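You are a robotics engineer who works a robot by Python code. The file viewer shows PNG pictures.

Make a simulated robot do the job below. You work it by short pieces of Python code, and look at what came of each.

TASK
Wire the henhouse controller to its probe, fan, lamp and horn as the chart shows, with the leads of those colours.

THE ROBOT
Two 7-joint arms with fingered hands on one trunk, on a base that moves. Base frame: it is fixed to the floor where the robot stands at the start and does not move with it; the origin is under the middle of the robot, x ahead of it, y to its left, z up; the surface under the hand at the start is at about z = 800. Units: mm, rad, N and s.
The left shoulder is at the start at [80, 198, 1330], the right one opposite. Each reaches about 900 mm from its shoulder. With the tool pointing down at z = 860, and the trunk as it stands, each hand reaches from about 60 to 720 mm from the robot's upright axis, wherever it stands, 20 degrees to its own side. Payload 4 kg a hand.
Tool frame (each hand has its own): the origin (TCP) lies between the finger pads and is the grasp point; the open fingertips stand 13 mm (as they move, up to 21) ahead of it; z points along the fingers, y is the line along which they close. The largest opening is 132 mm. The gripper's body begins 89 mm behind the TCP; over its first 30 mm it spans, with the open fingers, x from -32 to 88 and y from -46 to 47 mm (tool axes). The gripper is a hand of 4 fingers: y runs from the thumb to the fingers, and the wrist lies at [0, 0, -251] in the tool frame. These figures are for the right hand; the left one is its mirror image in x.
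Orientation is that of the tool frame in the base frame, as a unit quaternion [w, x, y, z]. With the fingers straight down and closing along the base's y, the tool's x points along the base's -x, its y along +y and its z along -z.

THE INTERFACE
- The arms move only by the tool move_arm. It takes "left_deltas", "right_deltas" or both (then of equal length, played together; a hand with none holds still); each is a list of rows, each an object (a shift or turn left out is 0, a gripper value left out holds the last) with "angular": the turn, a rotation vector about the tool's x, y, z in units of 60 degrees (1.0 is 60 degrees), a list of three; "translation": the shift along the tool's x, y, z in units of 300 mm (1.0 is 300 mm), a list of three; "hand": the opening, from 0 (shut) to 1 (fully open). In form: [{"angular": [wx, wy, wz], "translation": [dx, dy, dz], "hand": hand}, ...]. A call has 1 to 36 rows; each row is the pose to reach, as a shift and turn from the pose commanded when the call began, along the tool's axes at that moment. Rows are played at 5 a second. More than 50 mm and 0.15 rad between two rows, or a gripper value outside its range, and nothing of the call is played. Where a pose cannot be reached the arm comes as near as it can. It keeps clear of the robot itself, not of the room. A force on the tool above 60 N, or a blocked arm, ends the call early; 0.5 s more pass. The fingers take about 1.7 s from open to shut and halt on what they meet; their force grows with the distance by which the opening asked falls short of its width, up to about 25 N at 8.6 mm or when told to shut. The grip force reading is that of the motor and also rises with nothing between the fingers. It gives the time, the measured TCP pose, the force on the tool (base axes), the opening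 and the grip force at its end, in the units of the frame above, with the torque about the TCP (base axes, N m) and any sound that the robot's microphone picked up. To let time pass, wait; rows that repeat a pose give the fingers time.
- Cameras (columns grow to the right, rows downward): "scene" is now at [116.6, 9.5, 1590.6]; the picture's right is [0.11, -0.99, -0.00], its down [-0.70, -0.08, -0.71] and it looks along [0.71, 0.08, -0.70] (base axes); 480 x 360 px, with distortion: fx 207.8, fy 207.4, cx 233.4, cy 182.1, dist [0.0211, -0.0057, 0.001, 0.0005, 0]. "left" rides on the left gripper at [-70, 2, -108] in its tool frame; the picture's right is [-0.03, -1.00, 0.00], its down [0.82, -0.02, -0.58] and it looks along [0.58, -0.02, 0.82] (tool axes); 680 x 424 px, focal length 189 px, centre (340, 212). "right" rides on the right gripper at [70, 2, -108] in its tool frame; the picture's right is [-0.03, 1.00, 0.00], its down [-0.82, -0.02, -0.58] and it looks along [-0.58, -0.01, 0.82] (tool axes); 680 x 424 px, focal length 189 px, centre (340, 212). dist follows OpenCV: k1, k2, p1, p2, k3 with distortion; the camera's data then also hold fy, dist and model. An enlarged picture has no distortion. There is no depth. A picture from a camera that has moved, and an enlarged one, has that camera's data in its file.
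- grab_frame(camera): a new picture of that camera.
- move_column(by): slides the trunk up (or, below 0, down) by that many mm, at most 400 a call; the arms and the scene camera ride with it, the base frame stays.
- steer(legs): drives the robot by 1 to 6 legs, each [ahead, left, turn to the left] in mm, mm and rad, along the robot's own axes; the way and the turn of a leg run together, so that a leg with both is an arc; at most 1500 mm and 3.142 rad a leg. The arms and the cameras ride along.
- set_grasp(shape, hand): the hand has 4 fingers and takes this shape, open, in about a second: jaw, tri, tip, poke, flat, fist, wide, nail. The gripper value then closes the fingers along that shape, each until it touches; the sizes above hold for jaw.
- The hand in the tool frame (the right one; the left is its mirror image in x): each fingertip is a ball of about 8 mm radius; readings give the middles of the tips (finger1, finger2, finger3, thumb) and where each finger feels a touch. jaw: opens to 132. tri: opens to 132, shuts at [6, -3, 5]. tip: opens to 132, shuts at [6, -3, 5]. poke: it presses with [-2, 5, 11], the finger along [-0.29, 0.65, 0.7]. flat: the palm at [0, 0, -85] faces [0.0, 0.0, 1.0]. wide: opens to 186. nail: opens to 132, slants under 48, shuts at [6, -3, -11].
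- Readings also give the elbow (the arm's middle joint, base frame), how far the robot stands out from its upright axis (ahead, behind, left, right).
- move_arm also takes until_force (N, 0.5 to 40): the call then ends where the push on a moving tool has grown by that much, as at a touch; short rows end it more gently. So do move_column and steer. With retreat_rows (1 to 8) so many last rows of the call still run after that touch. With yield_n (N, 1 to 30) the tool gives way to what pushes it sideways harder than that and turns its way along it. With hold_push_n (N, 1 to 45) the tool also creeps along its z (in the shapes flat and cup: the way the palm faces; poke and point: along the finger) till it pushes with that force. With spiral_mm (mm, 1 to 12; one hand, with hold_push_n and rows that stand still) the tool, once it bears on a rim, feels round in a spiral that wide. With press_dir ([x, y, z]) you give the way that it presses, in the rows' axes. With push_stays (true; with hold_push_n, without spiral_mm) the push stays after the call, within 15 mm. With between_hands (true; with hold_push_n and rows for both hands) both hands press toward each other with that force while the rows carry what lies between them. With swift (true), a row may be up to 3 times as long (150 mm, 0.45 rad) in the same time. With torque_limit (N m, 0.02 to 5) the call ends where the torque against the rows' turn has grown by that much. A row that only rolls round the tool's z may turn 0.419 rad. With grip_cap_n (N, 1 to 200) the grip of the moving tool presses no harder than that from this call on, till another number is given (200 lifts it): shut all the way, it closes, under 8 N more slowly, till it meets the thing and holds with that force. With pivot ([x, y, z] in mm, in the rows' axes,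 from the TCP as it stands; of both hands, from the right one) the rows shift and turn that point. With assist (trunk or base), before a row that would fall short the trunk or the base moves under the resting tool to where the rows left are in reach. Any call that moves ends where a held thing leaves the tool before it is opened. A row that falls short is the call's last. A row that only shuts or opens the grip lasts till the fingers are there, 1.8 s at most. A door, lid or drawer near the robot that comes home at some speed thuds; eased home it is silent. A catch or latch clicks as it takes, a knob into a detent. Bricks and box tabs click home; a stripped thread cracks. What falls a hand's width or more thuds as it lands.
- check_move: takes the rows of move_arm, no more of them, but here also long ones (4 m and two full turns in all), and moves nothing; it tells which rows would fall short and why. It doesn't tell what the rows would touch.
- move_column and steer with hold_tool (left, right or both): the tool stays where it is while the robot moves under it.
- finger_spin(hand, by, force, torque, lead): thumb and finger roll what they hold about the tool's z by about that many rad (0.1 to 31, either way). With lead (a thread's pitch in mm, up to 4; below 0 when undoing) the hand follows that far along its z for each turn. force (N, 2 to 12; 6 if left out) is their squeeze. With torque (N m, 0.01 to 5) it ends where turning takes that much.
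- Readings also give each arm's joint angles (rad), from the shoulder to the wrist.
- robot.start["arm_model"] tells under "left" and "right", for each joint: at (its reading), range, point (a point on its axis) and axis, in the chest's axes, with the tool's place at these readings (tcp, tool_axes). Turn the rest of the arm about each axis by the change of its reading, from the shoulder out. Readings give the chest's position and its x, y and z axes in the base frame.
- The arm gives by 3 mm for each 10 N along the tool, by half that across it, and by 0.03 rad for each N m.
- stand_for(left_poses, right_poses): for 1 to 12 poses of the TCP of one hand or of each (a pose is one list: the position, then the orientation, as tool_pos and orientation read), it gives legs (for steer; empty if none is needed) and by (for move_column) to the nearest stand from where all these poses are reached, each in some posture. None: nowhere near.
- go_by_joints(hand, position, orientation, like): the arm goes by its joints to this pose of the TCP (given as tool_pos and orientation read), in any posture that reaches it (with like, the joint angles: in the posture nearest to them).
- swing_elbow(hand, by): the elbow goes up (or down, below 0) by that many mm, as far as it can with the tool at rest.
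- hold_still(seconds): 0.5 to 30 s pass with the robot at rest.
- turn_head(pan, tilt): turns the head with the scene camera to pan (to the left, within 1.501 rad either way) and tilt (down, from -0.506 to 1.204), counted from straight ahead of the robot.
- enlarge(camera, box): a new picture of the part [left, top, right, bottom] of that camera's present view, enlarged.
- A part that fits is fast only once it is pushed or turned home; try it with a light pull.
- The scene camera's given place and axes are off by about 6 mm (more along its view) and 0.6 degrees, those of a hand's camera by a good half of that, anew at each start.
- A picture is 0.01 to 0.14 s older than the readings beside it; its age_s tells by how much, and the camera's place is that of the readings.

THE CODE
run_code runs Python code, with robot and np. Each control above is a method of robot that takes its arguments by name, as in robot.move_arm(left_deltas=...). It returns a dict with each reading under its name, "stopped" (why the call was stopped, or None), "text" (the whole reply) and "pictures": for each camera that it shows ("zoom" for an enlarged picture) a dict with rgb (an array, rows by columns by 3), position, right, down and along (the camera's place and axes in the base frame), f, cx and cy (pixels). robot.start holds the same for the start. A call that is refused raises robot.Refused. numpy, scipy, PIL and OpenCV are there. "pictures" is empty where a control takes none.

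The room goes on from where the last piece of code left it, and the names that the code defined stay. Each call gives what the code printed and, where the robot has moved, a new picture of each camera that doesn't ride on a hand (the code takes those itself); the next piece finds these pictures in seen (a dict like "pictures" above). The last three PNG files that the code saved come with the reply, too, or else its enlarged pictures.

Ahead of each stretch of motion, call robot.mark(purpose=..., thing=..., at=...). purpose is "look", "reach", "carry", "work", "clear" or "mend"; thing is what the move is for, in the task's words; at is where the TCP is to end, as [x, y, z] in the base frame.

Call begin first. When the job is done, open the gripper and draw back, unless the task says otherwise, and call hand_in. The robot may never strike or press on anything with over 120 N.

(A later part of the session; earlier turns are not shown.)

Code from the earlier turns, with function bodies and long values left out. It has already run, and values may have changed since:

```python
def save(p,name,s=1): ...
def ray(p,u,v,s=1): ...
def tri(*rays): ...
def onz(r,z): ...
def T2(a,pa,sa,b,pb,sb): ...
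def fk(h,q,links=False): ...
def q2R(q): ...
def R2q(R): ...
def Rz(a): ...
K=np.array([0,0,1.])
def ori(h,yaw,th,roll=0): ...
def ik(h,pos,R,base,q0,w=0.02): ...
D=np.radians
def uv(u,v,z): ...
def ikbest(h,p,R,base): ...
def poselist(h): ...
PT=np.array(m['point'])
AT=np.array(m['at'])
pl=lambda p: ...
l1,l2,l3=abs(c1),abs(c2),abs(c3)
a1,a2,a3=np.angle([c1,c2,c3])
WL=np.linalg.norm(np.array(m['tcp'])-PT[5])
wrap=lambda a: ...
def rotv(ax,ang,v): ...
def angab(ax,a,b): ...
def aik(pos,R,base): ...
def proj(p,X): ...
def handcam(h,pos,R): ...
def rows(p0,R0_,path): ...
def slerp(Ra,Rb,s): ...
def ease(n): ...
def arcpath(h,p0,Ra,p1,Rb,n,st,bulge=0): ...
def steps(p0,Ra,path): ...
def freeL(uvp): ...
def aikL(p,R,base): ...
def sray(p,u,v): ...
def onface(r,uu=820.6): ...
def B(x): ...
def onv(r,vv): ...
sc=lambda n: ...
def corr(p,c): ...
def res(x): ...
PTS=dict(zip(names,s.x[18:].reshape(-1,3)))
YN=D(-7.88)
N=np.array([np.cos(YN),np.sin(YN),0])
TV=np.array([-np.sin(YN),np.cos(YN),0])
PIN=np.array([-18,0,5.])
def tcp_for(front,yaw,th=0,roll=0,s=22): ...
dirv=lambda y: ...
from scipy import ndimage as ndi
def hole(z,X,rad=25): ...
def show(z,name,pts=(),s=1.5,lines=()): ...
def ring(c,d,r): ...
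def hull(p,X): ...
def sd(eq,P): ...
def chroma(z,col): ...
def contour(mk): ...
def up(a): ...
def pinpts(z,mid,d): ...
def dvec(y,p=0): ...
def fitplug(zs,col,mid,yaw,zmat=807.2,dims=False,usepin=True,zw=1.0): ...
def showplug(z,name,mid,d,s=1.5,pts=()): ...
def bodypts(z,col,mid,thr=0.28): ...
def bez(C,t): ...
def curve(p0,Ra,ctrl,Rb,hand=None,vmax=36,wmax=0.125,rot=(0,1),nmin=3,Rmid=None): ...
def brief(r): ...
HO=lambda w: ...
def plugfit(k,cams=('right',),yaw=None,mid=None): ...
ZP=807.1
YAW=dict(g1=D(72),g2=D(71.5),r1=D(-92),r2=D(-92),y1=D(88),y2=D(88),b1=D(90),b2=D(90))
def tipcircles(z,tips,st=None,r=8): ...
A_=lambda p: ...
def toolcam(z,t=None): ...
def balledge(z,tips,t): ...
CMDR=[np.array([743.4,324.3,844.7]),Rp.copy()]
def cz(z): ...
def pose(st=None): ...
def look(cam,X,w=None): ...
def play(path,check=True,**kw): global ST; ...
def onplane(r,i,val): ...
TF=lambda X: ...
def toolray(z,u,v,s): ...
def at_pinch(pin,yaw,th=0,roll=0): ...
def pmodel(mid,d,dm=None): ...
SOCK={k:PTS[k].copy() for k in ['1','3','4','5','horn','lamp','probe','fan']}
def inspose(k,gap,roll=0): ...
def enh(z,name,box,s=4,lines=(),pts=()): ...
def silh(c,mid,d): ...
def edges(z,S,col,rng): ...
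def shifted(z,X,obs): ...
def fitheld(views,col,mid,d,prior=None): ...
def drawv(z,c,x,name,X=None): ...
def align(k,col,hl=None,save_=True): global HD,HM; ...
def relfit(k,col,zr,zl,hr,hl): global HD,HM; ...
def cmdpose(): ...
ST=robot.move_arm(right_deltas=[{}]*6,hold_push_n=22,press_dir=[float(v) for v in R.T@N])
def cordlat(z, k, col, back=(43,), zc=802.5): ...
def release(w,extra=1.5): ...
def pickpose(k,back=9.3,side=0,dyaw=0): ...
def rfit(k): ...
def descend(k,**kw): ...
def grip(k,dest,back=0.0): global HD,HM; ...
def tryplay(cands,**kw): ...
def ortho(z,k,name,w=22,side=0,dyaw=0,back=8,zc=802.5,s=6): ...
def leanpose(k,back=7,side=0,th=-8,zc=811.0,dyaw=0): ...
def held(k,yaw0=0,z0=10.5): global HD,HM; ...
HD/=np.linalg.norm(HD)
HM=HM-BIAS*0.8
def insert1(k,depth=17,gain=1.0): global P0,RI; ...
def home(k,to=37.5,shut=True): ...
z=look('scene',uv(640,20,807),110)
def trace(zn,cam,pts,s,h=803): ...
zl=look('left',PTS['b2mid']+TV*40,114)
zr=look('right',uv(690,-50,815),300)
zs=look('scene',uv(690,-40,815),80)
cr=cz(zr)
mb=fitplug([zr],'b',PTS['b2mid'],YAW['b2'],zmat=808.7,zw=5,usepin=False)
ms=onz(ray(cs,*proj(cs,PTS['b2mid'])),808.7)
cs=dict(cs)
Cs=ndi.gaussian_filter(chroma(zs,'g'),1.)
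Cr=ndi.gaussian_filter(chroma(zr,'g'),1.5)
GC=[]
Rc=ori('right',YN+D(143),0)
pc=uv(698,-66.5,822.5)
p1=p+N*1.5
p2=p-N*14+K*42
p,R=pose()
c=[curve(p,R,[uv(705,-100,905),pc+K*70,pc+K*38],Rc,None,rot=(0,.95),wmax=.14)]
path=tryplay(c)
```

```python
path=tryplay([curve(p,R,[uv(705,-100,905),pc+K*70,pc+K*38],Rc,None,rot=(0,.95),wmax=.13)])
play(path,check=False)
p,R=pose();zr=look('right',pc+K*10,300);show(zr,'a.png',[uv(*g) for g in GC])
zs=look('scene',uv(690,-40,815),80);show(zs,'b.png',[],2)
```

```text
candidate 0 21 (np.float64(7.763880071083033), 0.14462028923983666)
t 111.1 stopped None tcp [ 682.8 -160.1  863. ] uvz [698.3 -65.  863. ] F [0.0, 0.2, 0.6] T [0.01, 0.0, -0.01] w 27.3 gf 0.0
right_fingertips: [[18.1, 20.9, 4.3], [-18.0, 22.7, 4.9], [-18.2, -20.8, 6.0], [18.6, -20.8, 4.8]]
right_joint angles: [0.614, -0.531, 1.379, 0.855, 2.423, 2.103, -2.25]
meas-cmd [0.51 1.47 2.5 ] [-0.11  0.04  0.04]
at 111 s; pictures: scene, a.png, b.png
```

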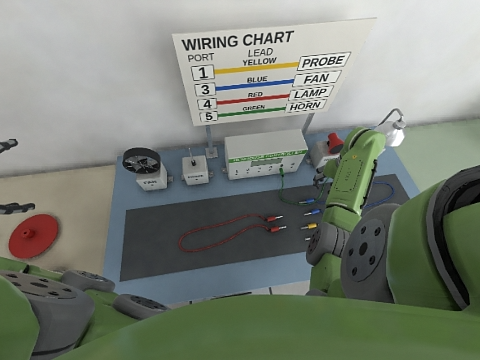

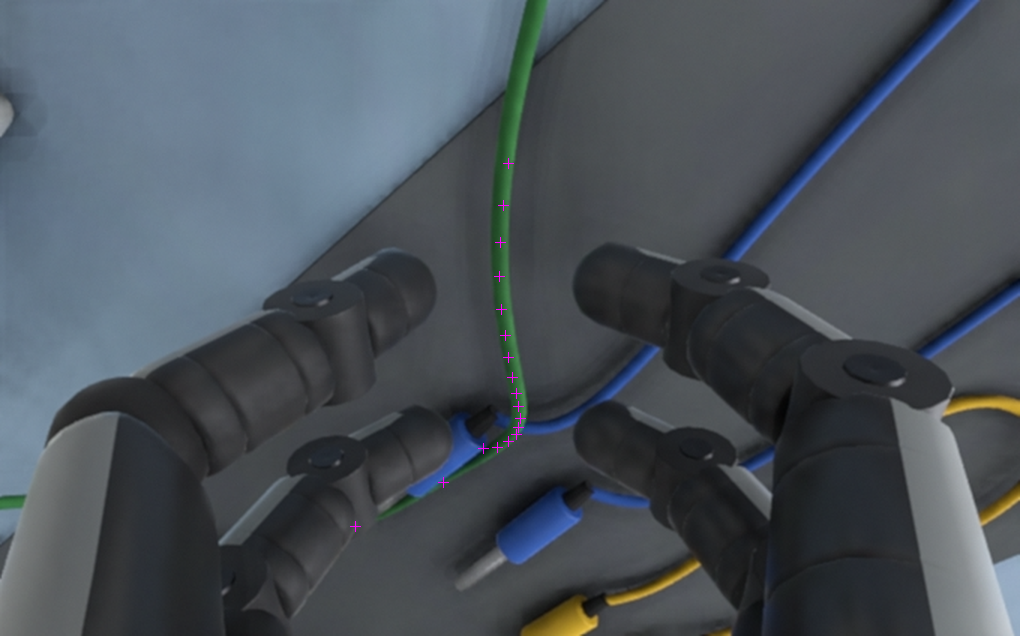

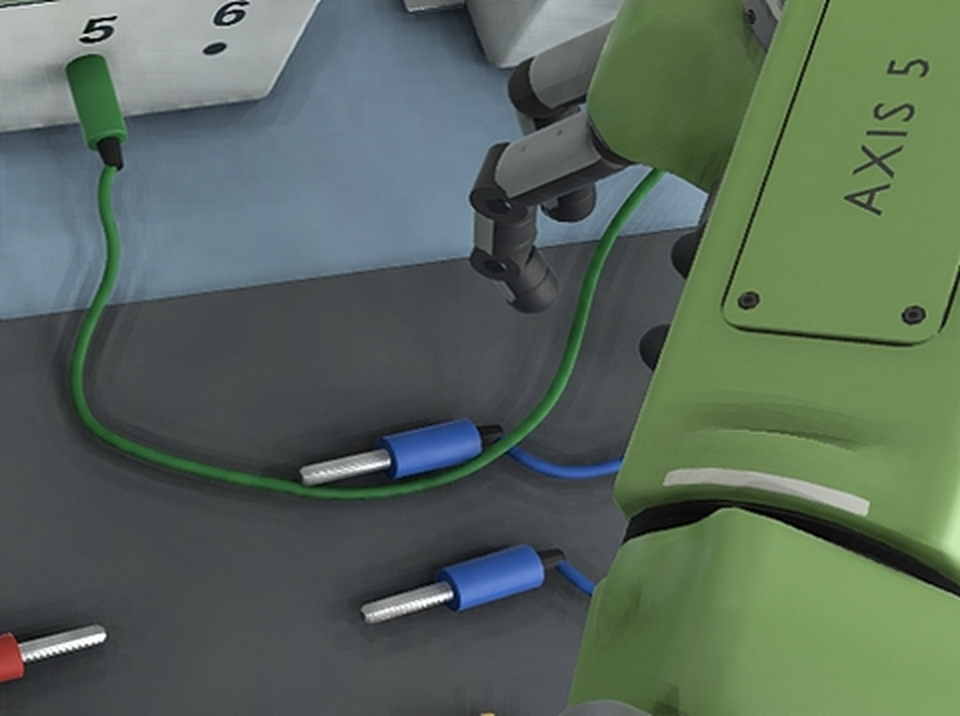

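```python
play([(pc+K*h,Rc,None) for h in (26,12,3,0)]+[(pc,Rc,HO(2))]*2)
p,R=pose();Rd=ori('right',YN+D(105),0)
path=curve(p,R,[p+K*50,uv(695,-45,890),uv(700,-5,893)],Rd,None,rot=(0.2,1),vmax=18)
play(path)
p,R=pose();zr=robot.grab_frame(camera='right')['pictures']['right'];save(zr,'a.png',1.5)
zs=look('scene',uv(690,10,825),100);show(zs,'b.png',[],2);zl=look('left',uv(690,30,830),114);show(zl,'c.png')
```

```text
t 114.5 stopped None tcp [ 682.1 -161.2  822.9] uvz [697.8 -66.2 822.9] F [0.1, -0.4, 0.5] T [-0.01, -0.01, 0.04] w 3.6 gf 0.0
right_mean force: [0.0, 0.19, 0.04]
right_fingertips: [[17.8, 8.7, 5.1], [-18.3, 8.9, 5.3], [-18.9, -9.5, 5.2], [18.9, -9.6, 4.6]]
right_joint angles: [0.616, -0.483, 1.274, 0.817, 2.501, 1.96, -2.171]
meas-cmd [-0.19  0.37  0.4 ] [0.04 0.11 0.15]
t 116.8 stopped None tcp [ 693.4 -101.1  894.7] uvz [700.7  -5.1 894.7] F [-0.5, -0.3, -0.6] T [-0.04, -0.01, 0.02] w 3.7 gf 0.1
right_fingertips: [[18.0, 9.8, 5.2], [-18.0, 9.0, 4.6], [-17.7, -9.8, 4.8], [18.9, -9.6, 4.6]]
right_joint angles: [0.464, -0.658, 1.41, 1.054, 2.321, 2.265, -1.536]
meas-cmd [ 0.7  -0.18  1.7 ] [0.07 0.25 0.06]
at 117 s; pictures: scene, a.png, b.png, c.png
```

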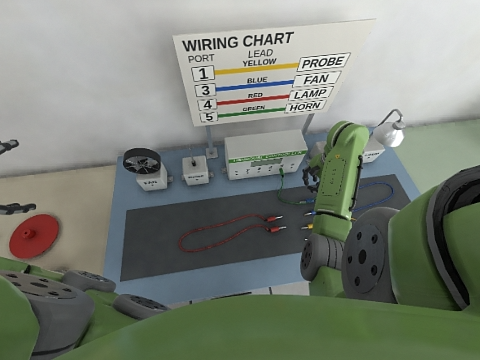

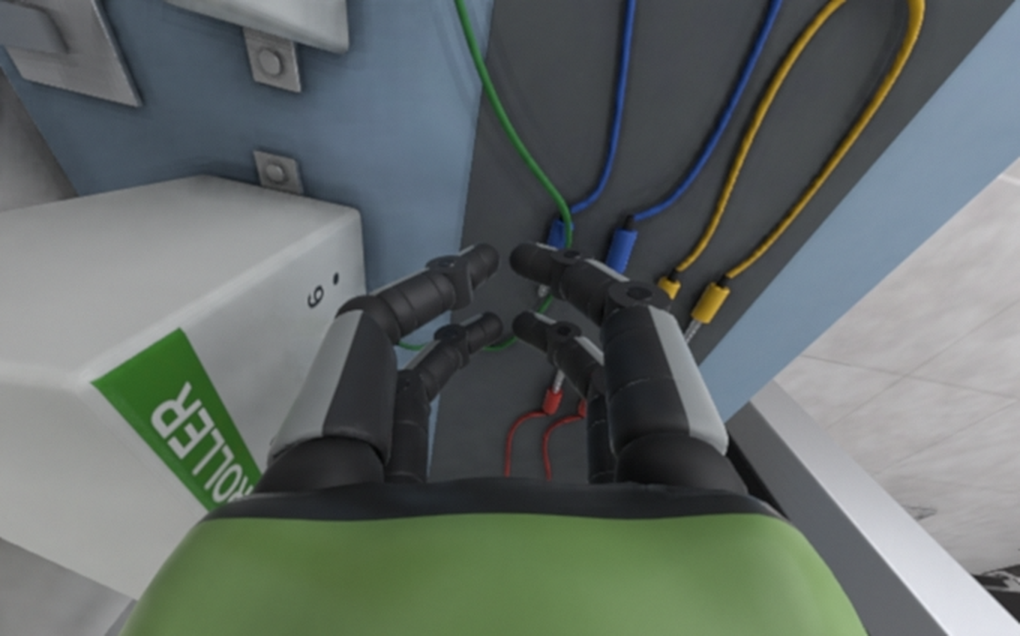

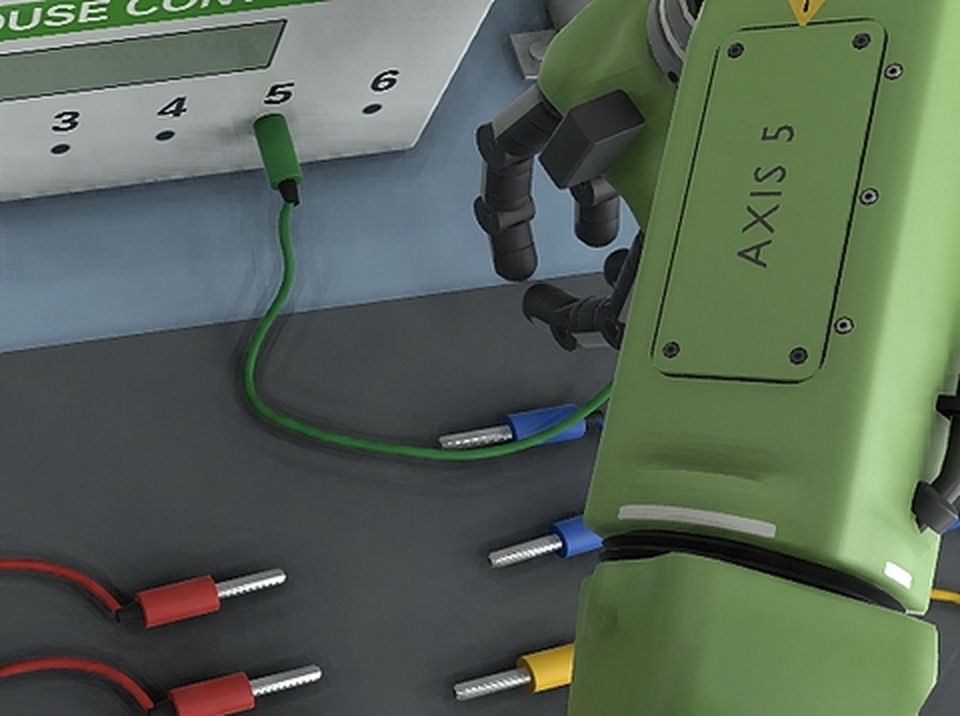

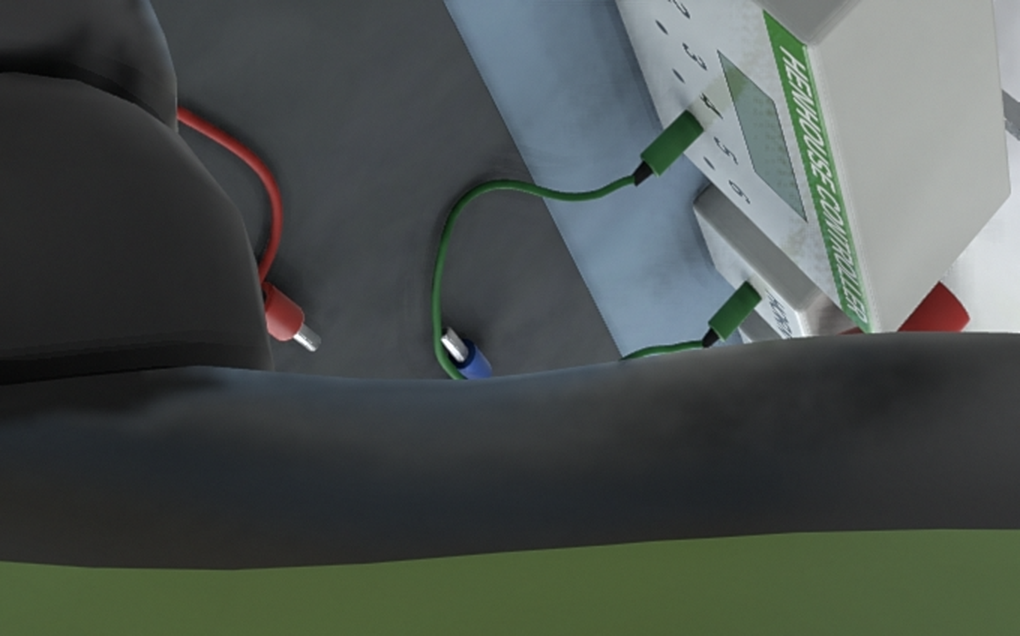

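```python
def cord3d(za,zb,col,rows_,hr=(799,860),ca=None,cb=None,byrow=True):
    ca=ca or cz(za);cb=cb or cz(zb);Ca=ndi.gaussian_filter(chroma(za,col),1.);Cb=ndi.gaussian_filter(chroma(zb,col),1.2);out=[]
    for row in rows_:
        a=Ca[row] if byrow else Ca[:,row]
        for i in [i for i in range(2,len(a)-2) if a[i]>=a[max(0,i-8):i+9].max() and a[i]>18]:
            r_=ray(ca,*((i+.5,row+.5) if byrow else (row+.5,i+.5)));hh=np.arange(*hr,.25);X=np.array([onz(r_,h) for h in hh]);q=proj(cb,X)-.5;b=ndi.map_coordinates(Cb,[q[:,1],q[:,0]],order=1)
            if b.max()>18: out.append(B(X[b.argmax()]))
    return np.array(out)
zr=robot.grab_frame(camera='right')['pictures']['right'];zr['cam']='right'
zr=robot.enlarge(camera='right',box=[230,0,490,260])['pictures']['zoom'];zr['cam']='right';show(zr,'a.png')
zs=look('scene',uv(680,20,815),80);show(zs,'b.png',[],2);zl=look('left',uv(690,-20,820),80);show(zl,'c.png')
cs=dict(cz(zs));mb=uv(666.3,-12.3,808.7)
print(cord3d(zs,zr,'g',range(200,400,10),byrow=False))
print(cord3d(zs,zl,'g',range(200,400,10),byrow=False))
```

```text
[[660.6  43.4 814.2]
 [658.9  37.2 814.5]
 [657.2  31.  814.5]
 [661.3 -15.4 820.5]
 [663.7 -21.5 824.5]
 [566.7   6.3 811.8]
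 [674.3 -38.5 806.5]
 [585.1  -2.  823.5]
 [564.3   0.  810. ]
 [672.1 -36.7 827.5]
 [593.4  -6.7 835.5]
 [558.1   7.8 842. ]
 [683.7 -45.7 832.2]
 [593.   -9.  845.8]
 [572.5   1.5 854.5]
 [562.2   2.9 849. ]
 [555.5   2.6 842.2]
 [724.7 -78.5 802.8]
 [707.5 -62.6 827.5]
 [690.2 -50.4 843.2]
 [606.8 -15.  858.8]
 [593.5 -14.9 847.2]
 [570.4  -2.8 857.5]
 [594.9 -23.3 843.2]
 [585.8 -24.1 833.2]
 [561.3  -9.7 847.5]
 [555.6 -10.2 841.3]
 [708.2 -64.1 858.2]
 [604.5 -27.9 856. ]
 [594.7 -28.8 845.2]
 [590.4 -29.2 840.5]
 [566.4 -15.9 852. ]
 [561.8 -33.3 805.5]
 [722.  -77.3 854.8]
 [602.8 -33.3 856.8]
 [593.2 -34.7 845. ]
 [570.3 -38.7 815.8]]
[[655.1  66.  842.2]
 [655.2  58.1 837.2]
 [655.5  49.2 829.5]
 [655.7  41.1 824.2]
 [655.8  32.8 819. ]
 [656.1  25.5 817.2]
 [656.   18.6 816.5]
 [656.5  11.6 816.2]
 [657.2   4.3 815.2]
 [658.7  -3.4 813.8]
 [588.8   1.9 854. ]
 [744.  -55.9 859.8]
 [591.   -5.3 853.5]
 [779.5 -75.1 859.8]
 [750.9 -65.1 859.8]
 [734.8 -63.4 849.8]
 [592.3 -12.5 852.2]
 [777.8 -81.5 859.8]
 [735.6 -72.  846. ]
 [593.1 -19.8 850.2]
 [752.5 -81.1 855.5]
 [603.7 -26.2 859.2]
 [593.8 -27.1 848.5]
 [589.6 -27.6 843.8]
 [771.7 -94.6 856.2]
 [741.8 -89.7 842.2]
 [730.8 -88.9 834.5]
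 [603.  -33.7 856. ]
 [593.2 -34.7 845. ]]
at 117 s; pictures: a.png, b.png, c.png
```

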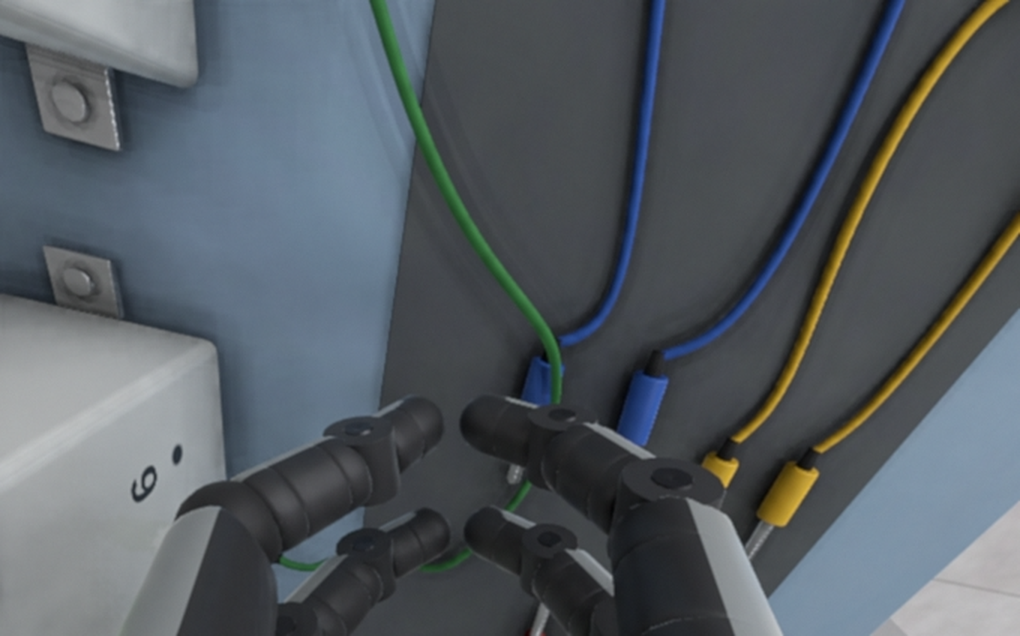

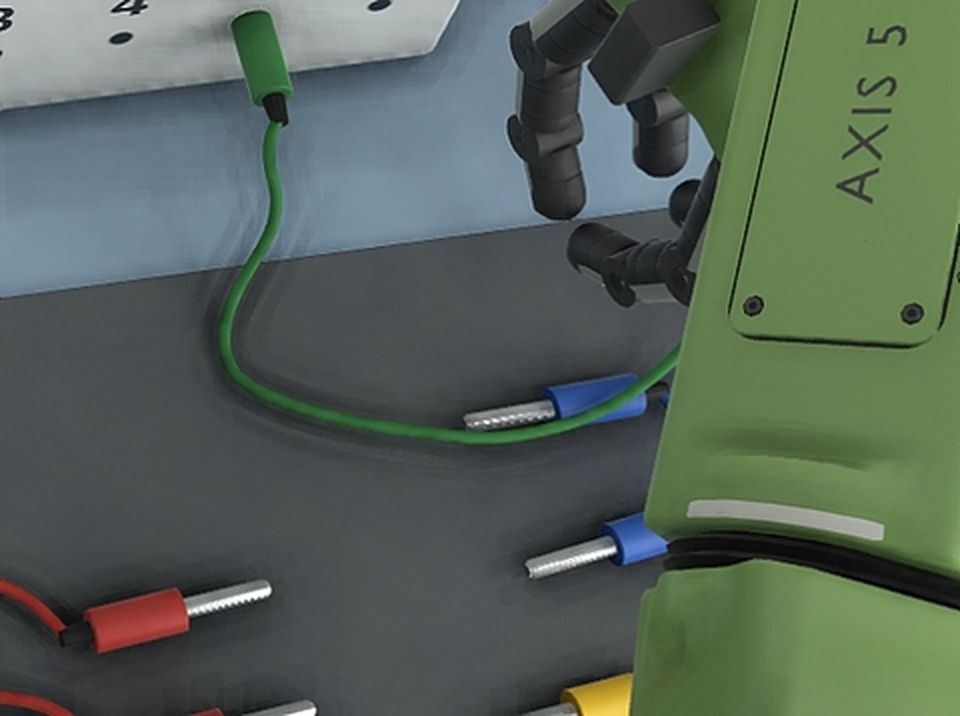

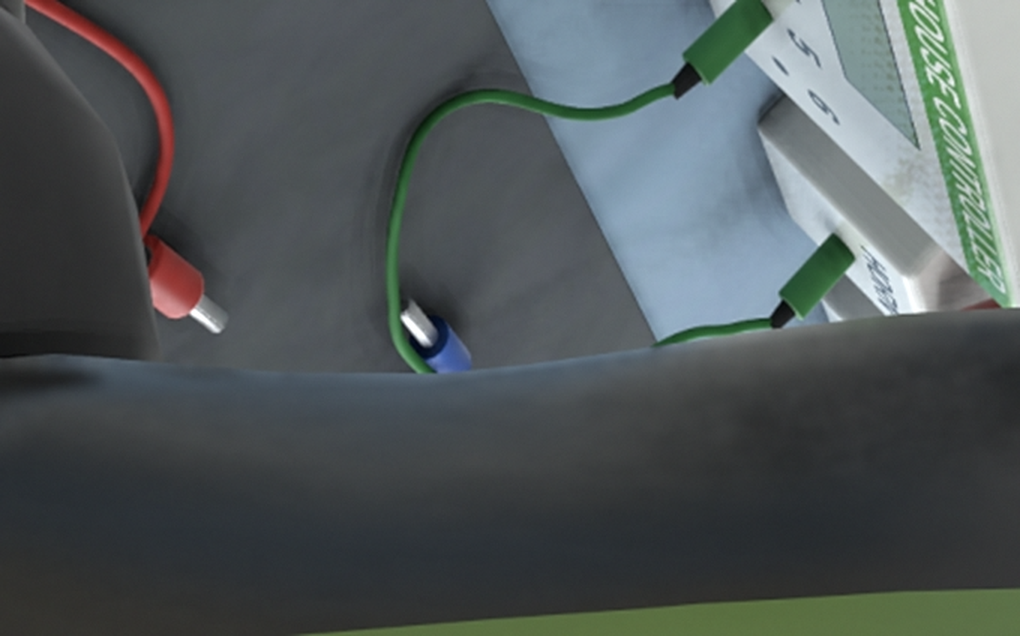

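```python
PTS['b2mid']=uv(666.3,-12.3,808.7)
pp,Rp=leanpose('b2',back=62,th=-9,zc=858);p,R=pose();print(B(pp))
path=tryplay([curve(p,R,[p+(pp-p)*[.7,.7,0],pp],Rp,HO(28),vmax=30)])
robot.mark(purpose='reach',thing='blue lead, first plug',at=leanpose('b2',th=-9)[0].tolist())
play(path,check=False)
z=look('right',PTS['b2mid']-TV*35,260);showplug(z,'a.png',PTS['b2mid'],dvec(YAW['b2']))
```

```text
[672.2 -91.1 865.8]
candidate 0 4 (np.float64(28.72167961195495), 0.09328935533338557)
t 118.0 stopped None tcp [ 651.5 -181.9  868. ] uvz [670.3 -90.9 868. ] F [-0.5, -0.9, -0.2] T [0.0, -0.01, 0.0] w 28.4 gf 0.0
right_fingertips: [[18.7, 21.3, 4.2], [-17.6, 21.8, 5.0], [-18.4, -21.9, 4.8], [18.4, -22.1, 5.9]]
right_joint angles: [0.634, -0.614, 1.272, 1.11, 2.334, 2.051, -1.405]
meas-cmd [-1.91  0.48  2.25] [ 0.02 -0.16  0.18]
at 118 s; pictures: scene, a.png
```

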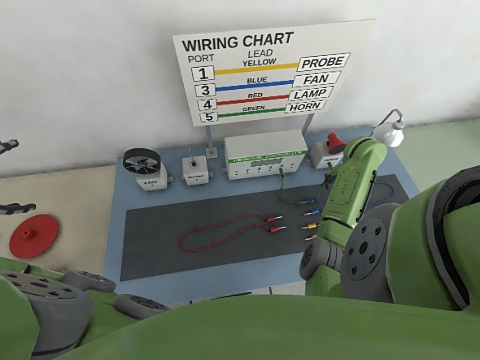

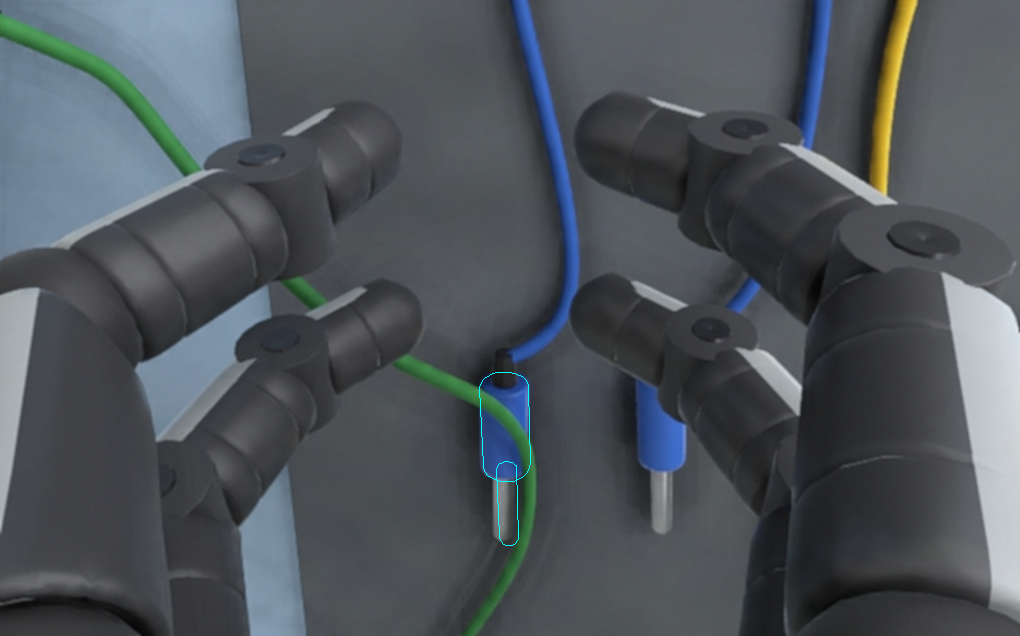

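```python
print(cordlat(z,'b2','b',(30,36,43,50,62,75,98),804.6))
path=[(*leanpose('b2',back=b,side=sd_,zc=zc,th=-9),None) for b,sd_,zc in [(64,3,843),(64,5,826),(62,5.5,815),(54,5.5,812.3),(42,5,812),(30,3,812),(19,1,811.8),(11,0,811.3),(7,0,811)]]
play(path)
p,R=pose();z=look('right',p+R@np.array([-20,0,8]),220);showplug(z,'a.png',PTS['b2mid'],dvec(YAW['b2']))
zs=look('scene',uv(680,20,815),80);show(zs,'b.png',[],2)
```

```text
[(30, [14.5]), (36, [17.5]), (43, [19.5]), (50, [19.5]), (62, [18.5]), (75, [16.5]), (98, [11.0])]
t 120.1 stopped None tcp [ 656.6 -125.8  820.2] uvz [667.6 -34.6 820.2] F [-0.1, -0.2, 0.5] T [-0.01, 0.04, -0.02] w 28.4 gf 0.2
right_fingertips: [[18.7, 21.3, 4.2], [-17.6, 21.8, 5.0], [-17.9, -22.9, 5.7], [18.4, -22.1, 5.9]]
right_touch: [-, -, [-22.7, -21.6, 14.5], -]
right_joint angles: [0.492, -0.686, 1.147, 1.201, 2.386, 1.922, -1.185]
meas-cmd [-0.23  1.68  1.45] [-0.05  0.09  0.09]
at 120 s; pictures: scene, a.png, b.png
```

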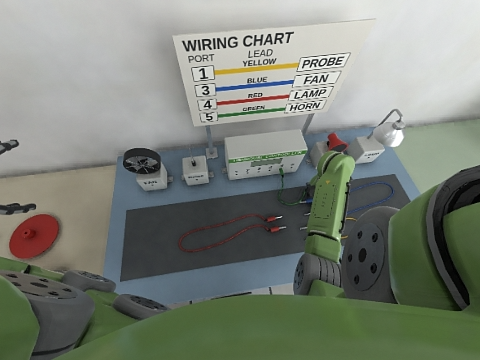

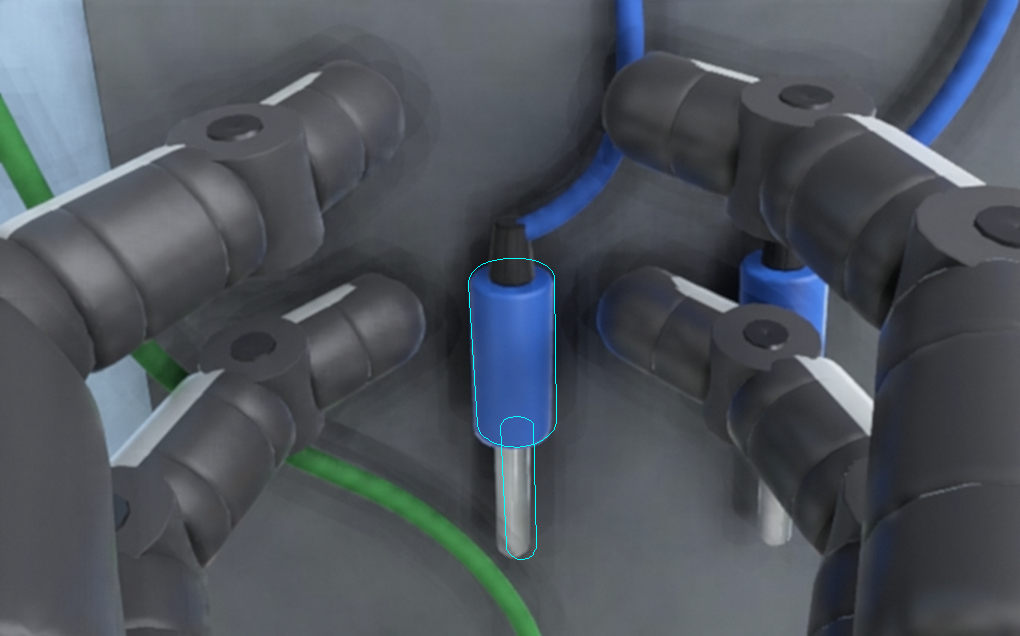

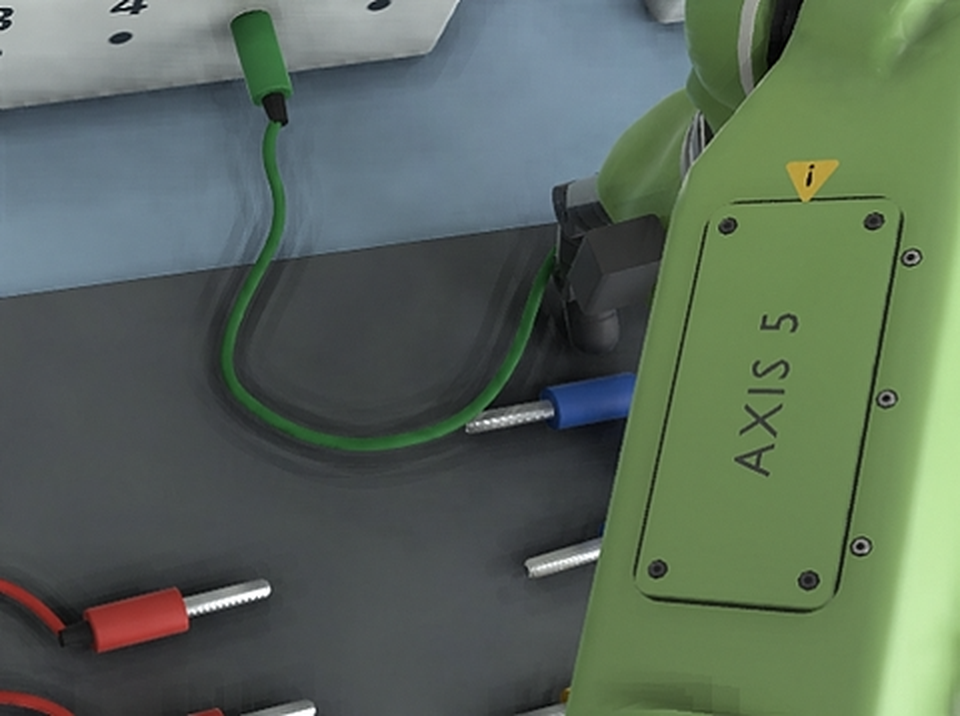

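```python
def held(k,pitch0=9,yaw0=0,z0=9.5):
    global HM,HD
    p,R=pose();z=look('right',p+R@np.array([-34,0,6]),150);c=toolcam(z)
    F=ori('right',0,D(-pitch0));zz=dict(z);zz['pose']=(np.zeros(3),F);m0=F@np.array([-26,0,z0-1])
    x=fitplug([zz],k[0],m0,yaw0,zmat=m0[2],zw=5)
    x=fitheld([(zz,cz(zz))],k[0],x[:3],dvec(x[3]),prior=lambda x:np.repeat([(x[2]-m0[2])*.1,x[4]*10],30))
    HM=F.T@x[:3];HD=F.T@dvec(*x[3:]);print('held',HM,'rel yaw %.1f pitch %.1f'%(np.degrees(x[3]),np.degrees(x[4])+pitch0),'tip px',proj(c,HM+44.8*HD)-[c['cx'],c['cy']])
    showplug(z,'a.png',p+R@HM,R@HD);return z
p,R=pose();play([(p-K*.6,R,HO(20)),(p-K*.6,R,HO(5)),(p-K*.6,R,HO(5))],check=False)
z=held('b2')
```

```text
t 123.2 stopped None tcp [ 657.4 -125.8  819.4] uvz [668.4 -34.5 819.4] F [-0.5, -1.1, 2.7] T [0.05, -0.01, -0.01] w 7.1 gf 0.1
right_mean force: [-0.16, -0.08, 1.96]
right_fingertips: [[17.6, 3.8, 3.7], [-18.9, 10.9, 3.7], [-18.3, -12.5, 5.2], [19.1, -8.5, 3.7]]
right_touch: [-, [-19.1, 5.7, 6.4], [-18.5, -6.5, 6.6], -]
right_joint angles: [0.49, -0.682, 1.147, 1.199, 2.388, 1.923, -1.185]
meas-cmd [0.57 1.68 1.25] [0.03 0.01 0.1 ]
fit med 0.48 [167]
held [-26.27  -0.46   7.08] rel yaw -0.7 pitch 8.1 tip px [ -2.47 251.65]
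at 123 s; pictures: scene, a.png
```

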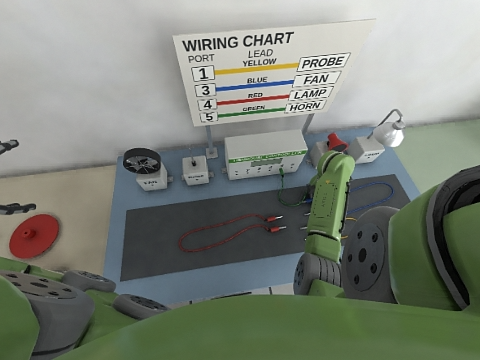

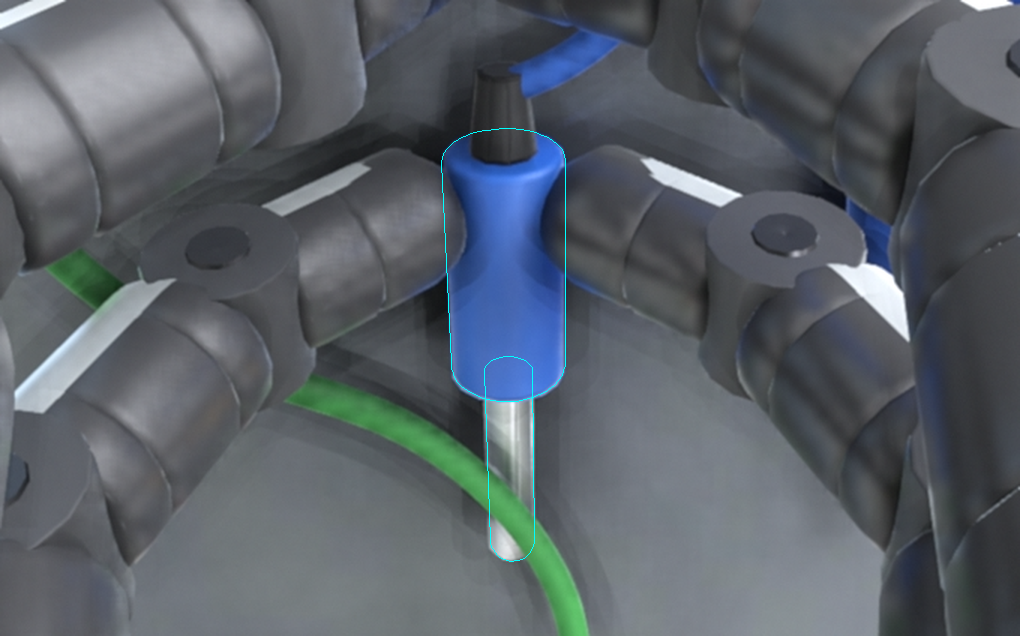

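```python
p,R=pose();pin=p+R@PIN;y=YAW['b2']
robot.mark(purpose='carry',thing='blue lead, first plug to port 3',at=(SOCK['3']-N*78+K*10).tolist())
play([(*at_pinch(pin+K*h-N*a-TV*b,y+D(dy),D(-9)),None) for h,a,b,dy in [(2,1,3,4),(4,4,7,11),(6,7,11,18),(10,11,14,24),(20,16,15,26),(38,20,13,24),(55,20,8,19)]])
z=held('b2');zs=look('scene',uv(680,20,815),100);show(zs,'b.png',[],2)
zr=robot.grab_frame(camera='right')['pictures']['right'];save(zr,'c.png',1.5)
```

```text
t 125.3 stopped stopped in row 7 (right hand): the arm was blocked (upper arm on the robot's body); the commanded pose is now the measured one tcp [ 647.2 -139.2  837.2] uvz [660.2 -49.2 837.2] F [0.4, 0.6, 0.1] T [0.01, -0.03, 0.0] w 5.0 gf 0.1
right_fingertips: [[18.0, 10.3, 4.5], [-18.5, 13.5, 5.4], [-18.2, -12.1, 6.2], [19.7, -10.3, 6.5]]
right_touch: [-, [-19.1, 7.1, 6.3], [-18.5, -6.4, 7.5], -]
right_joint angles: [0.581, -0.763, 1.216, 1.264, 2.45, 1.915, -1.714]
the right upper arm leant on something, up to 52 N
hardest press of base, trunk or arm so far: 52 N
stops so far: 1
stopped in row 7 (right hand): the arm was blocked (upper arm on the robot's body); the commanded pose is now the measured one
meas-cmd [  5.7   -7.12 -35.95] [ 0.96  0.16 -6.15]
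fit med 0.5 [182]
held [-26.31  -0.     8.31] rel yaw -1.5 pitch 7.7 tip px [ -3.38 245.79]
at 125 s; hardest press of base, trunk or arm so far: 52 N; pictures: scene, a.png, b.png, c.png
```

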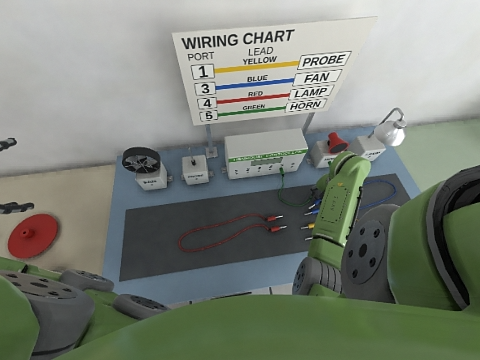

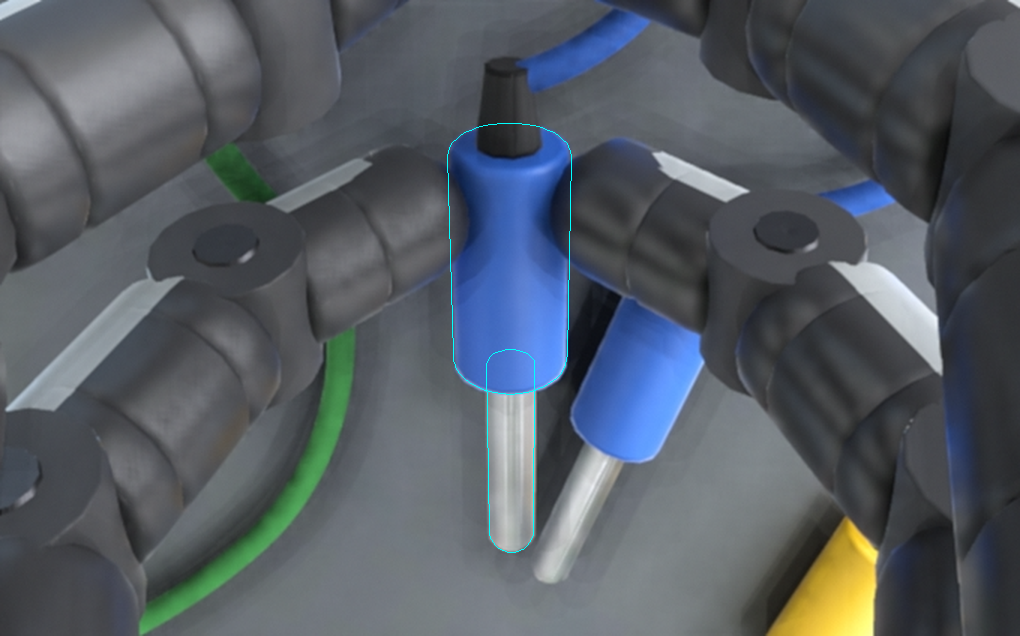

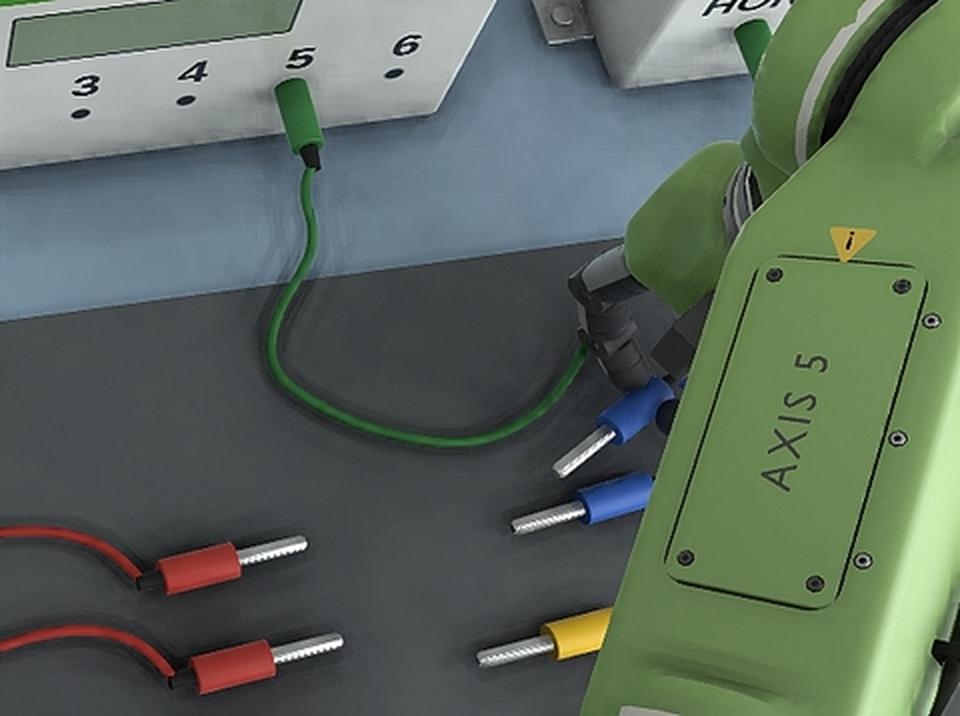

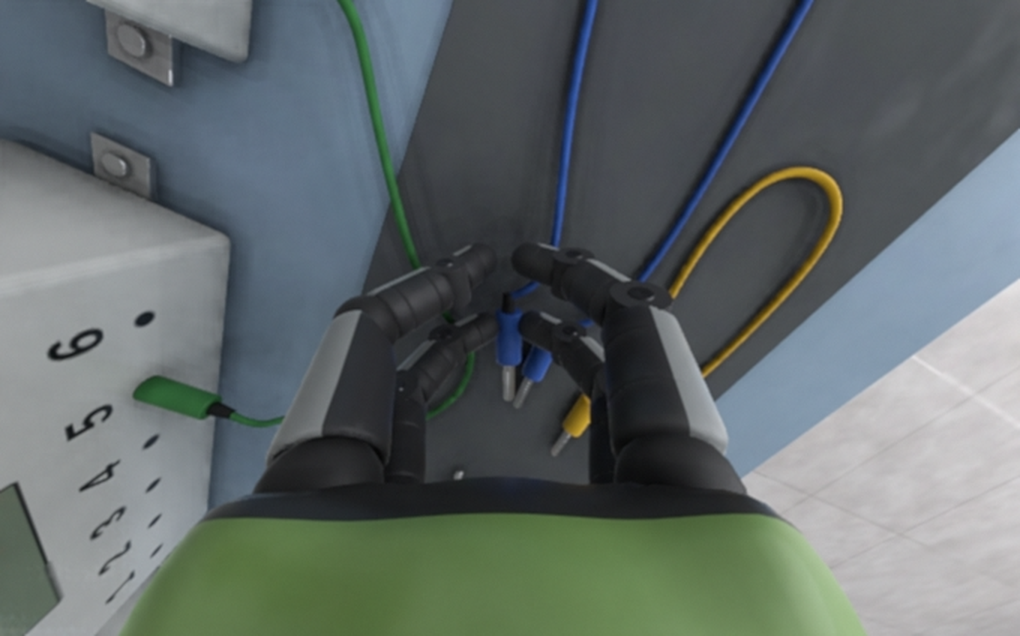

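```python
CMDR[1]=pose(ST)[1];CMDR[0]=cmdpose();print(B(CMDR[0]),pose(ST)[0]-CMDR[0],ST['right_elbow'],ST['chest position'],ST['trunk travel left (down, up)'])
def j3(q): P=fk('right',q,True)[2];return P[2].round(),P[3].round(),P[5].round()
for q in ([0.581,-0.763,1.216,1.264,2.45,1.915,-1.714],[0.49,-0.682,1.147,1.199,2.388,1.923,-1.185],[0.634,-0.614,1.272,1.11,2.334,2.051,-1.405],[0.464,-0.658,1.41,1.054,2.321,2.265,-1.536],[0.215,-0.445,0.955,1.326,2.281,2.325,0.62]):print(q[:4],*j3(q))
def family(pos,R,base):
    bx,by,bh,cz_=base;Bm=Rz(bh);p=Bm.T@(np.array(pos)-[bx,by,cz_]);W=p-WL*(Bm.T@R)[:,2]-PT[1];az=np.arctan2(W[1],W[0]);w=complex(np.hypot(W[0],W[1]),W[2]);out=[]
    for ps in np.radians(np.arange(-30,31,5.)):
        E=w-l3*np.exp(1j*ps);c=(abs(E)**2-l1*l1-l2*l2)/(2*l1*l2)
        if abs(c)>1:continue
        be=np.arccos(c);b1=np.angle(E)-np.angle(l1+l2*np.exp(1j*be));J=l1*np.exp(1j*b1)
        out.append((round(np.degrees(ps)),round(AT[1]+wrap(b1-a1),2),round(wrap(AT[2]+be-wrap(a2-a1)),2),round(79+J.real*np.cos(az)),round(-198+J.real*np.sin(az)),round(E.real),round(E.imag)))
    return round(w.real),round(w.imag),round(-az,2),out
BASE=(355,298,-0.129,1333)
for dz in (0,90):
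    r_,z_,q1,o=family(*pose(),(355,298,-0.129,1333+dz));print(r_,z_,q1);print(np.array(o))
```

```text
[660.7 -47.7 837.3] [-0.7  -1.4  -0.09] [396.1, 99.5, 1077.1] [354.2, 298.6, 1334.6] [-744.0, 96.0]
[0.581, -0.763, 1.216, 1.264] [ -18. -134. -121.] [  71. -192. -256.] [ 327. -361. -247.]
[0.49, -0.682, 1.147, 1.199] [ -14. -148. -130.] [  81. -198. -264.] [ 352. -343. -271.]
[0.634, -0.614, 1.272, 1.11] [   1. -140. -137.] [ 107. -218. -248.] [ 354. -399. -223.]
[0.464, -0.658, 1.41, 1.054] [ -13. -152. -133.] [ 113. -215. -231.] [ 386. -351. -194.]
[0.215, -0.445, 0.955, 1.326] [   8. -182. -151.] [ 119. -206. -280.] [ 416. -271. -235.]
296 -248 0.58
[[ -30.     -1.      2.34  -39.   -121.     30.    -94.  ]
 [ -25.     -1.09    2.21  -46.   -117.     18.   -118.  ]
 [ -20.     -1.11    2.06  -47.   -116.      8.   -143.  ]
 [ -15.     -1.08    1.89  -45.   -117.      0.   -168.  ]
 [ -10.     -1.01    1.71  -40.   -120.     -6.   -194.  ]
 [  -5.     -0.92    1.51  -33.   -125.    -10.   -221.  ]
 [   0.     -0.81    1.29  -23.   -132.    -11.   -248.  ]
 [   5.     -0.67    1.05   -9.   -141.    -10.   -274.  ]
 [  10.     -0.51    0.75   11.   -153.     -6.   -301.  ]
 [  15.     -0.28    0.33   41.   -173.      0.   -327.  ]]
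296 -338 0.58
[[ -30.     -0.84    1.77  -26.   -129.     30.   -184.  ]
 [ -25.     -0.84    1.61  -26.   -130.     18.   -208.  ]
 [ -20.     -0.8     1.42  -21.   -133.      8.   -233.  ]
 [ -15.     -0.72    1.2   -14.   -138.      0.   -258.  ]
 [ -10.     -0.61    0.95   -1.   -146.     -6.   -284.  ]
 [  -5.     -0.45    0.62   18.   -158.    -10.   -311.  ]
 [   0.     -0.14   -0.     60.   -185.    -11.   -338.  ]]
at 125 s; hardest press of base, trunk or arm so far: 52 N; pictures: scene
```

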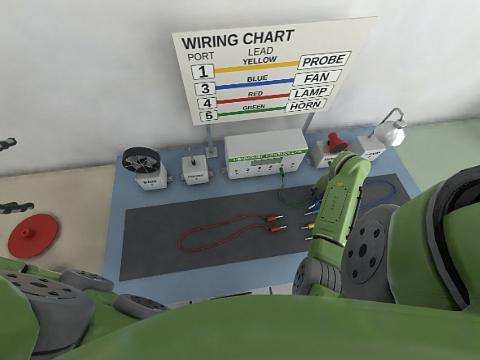

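```python
robot.mark(purpose='mend',thing='right upper arm away from the trunk',at=pose()[0].tolist())
ST=robot.swing_elbow(hand='right',by=-35);brief(ST);print(j3(ST['right_joint angles']),cmdpose()-CMDR[0])
z=held('b2')
```

```text
t 126.3 stopped None tcp [ 647. -139.  837.] uvz [659.9 -49.  837. ] F [0.1, -0.8, -0.3] T [0.03, 0.03, -0.01] w 5.0 gf 0.0
right_fingertips: [[18.0, 10.3, 4.5], [-18.3, 11.8, 6.1], [-17.6, -12.3, 5.1], [19.7, -10.3, 6.5]]
right_touch: [-, [-18.8, 6.0, 7.3], [-19.1, -7.1, 6.8], -]
right_joint angles: [0.581, -0.763, 1.216, 1.264, 2.45, 1.915, -1.712]
the right upper arm leant on something, up to 51 N
hardest press of base, trunk or arm so far: 52 N
stops so far: 1
(array([ -18., -134., -121.]), array([  71., -192., -256.]), array([ 327., -361., -247.])) [-0.26 -0.01 -0.13]
fit med 0.5 [179]
held [-26.3   -0.59   8.44] rel yaw -1.4 pitch 7.6 tip px [ -5.87 244.96]
at 127 s; hardest press of base, trunk or arm so far: 52 N; pictures: scene, a.png
```

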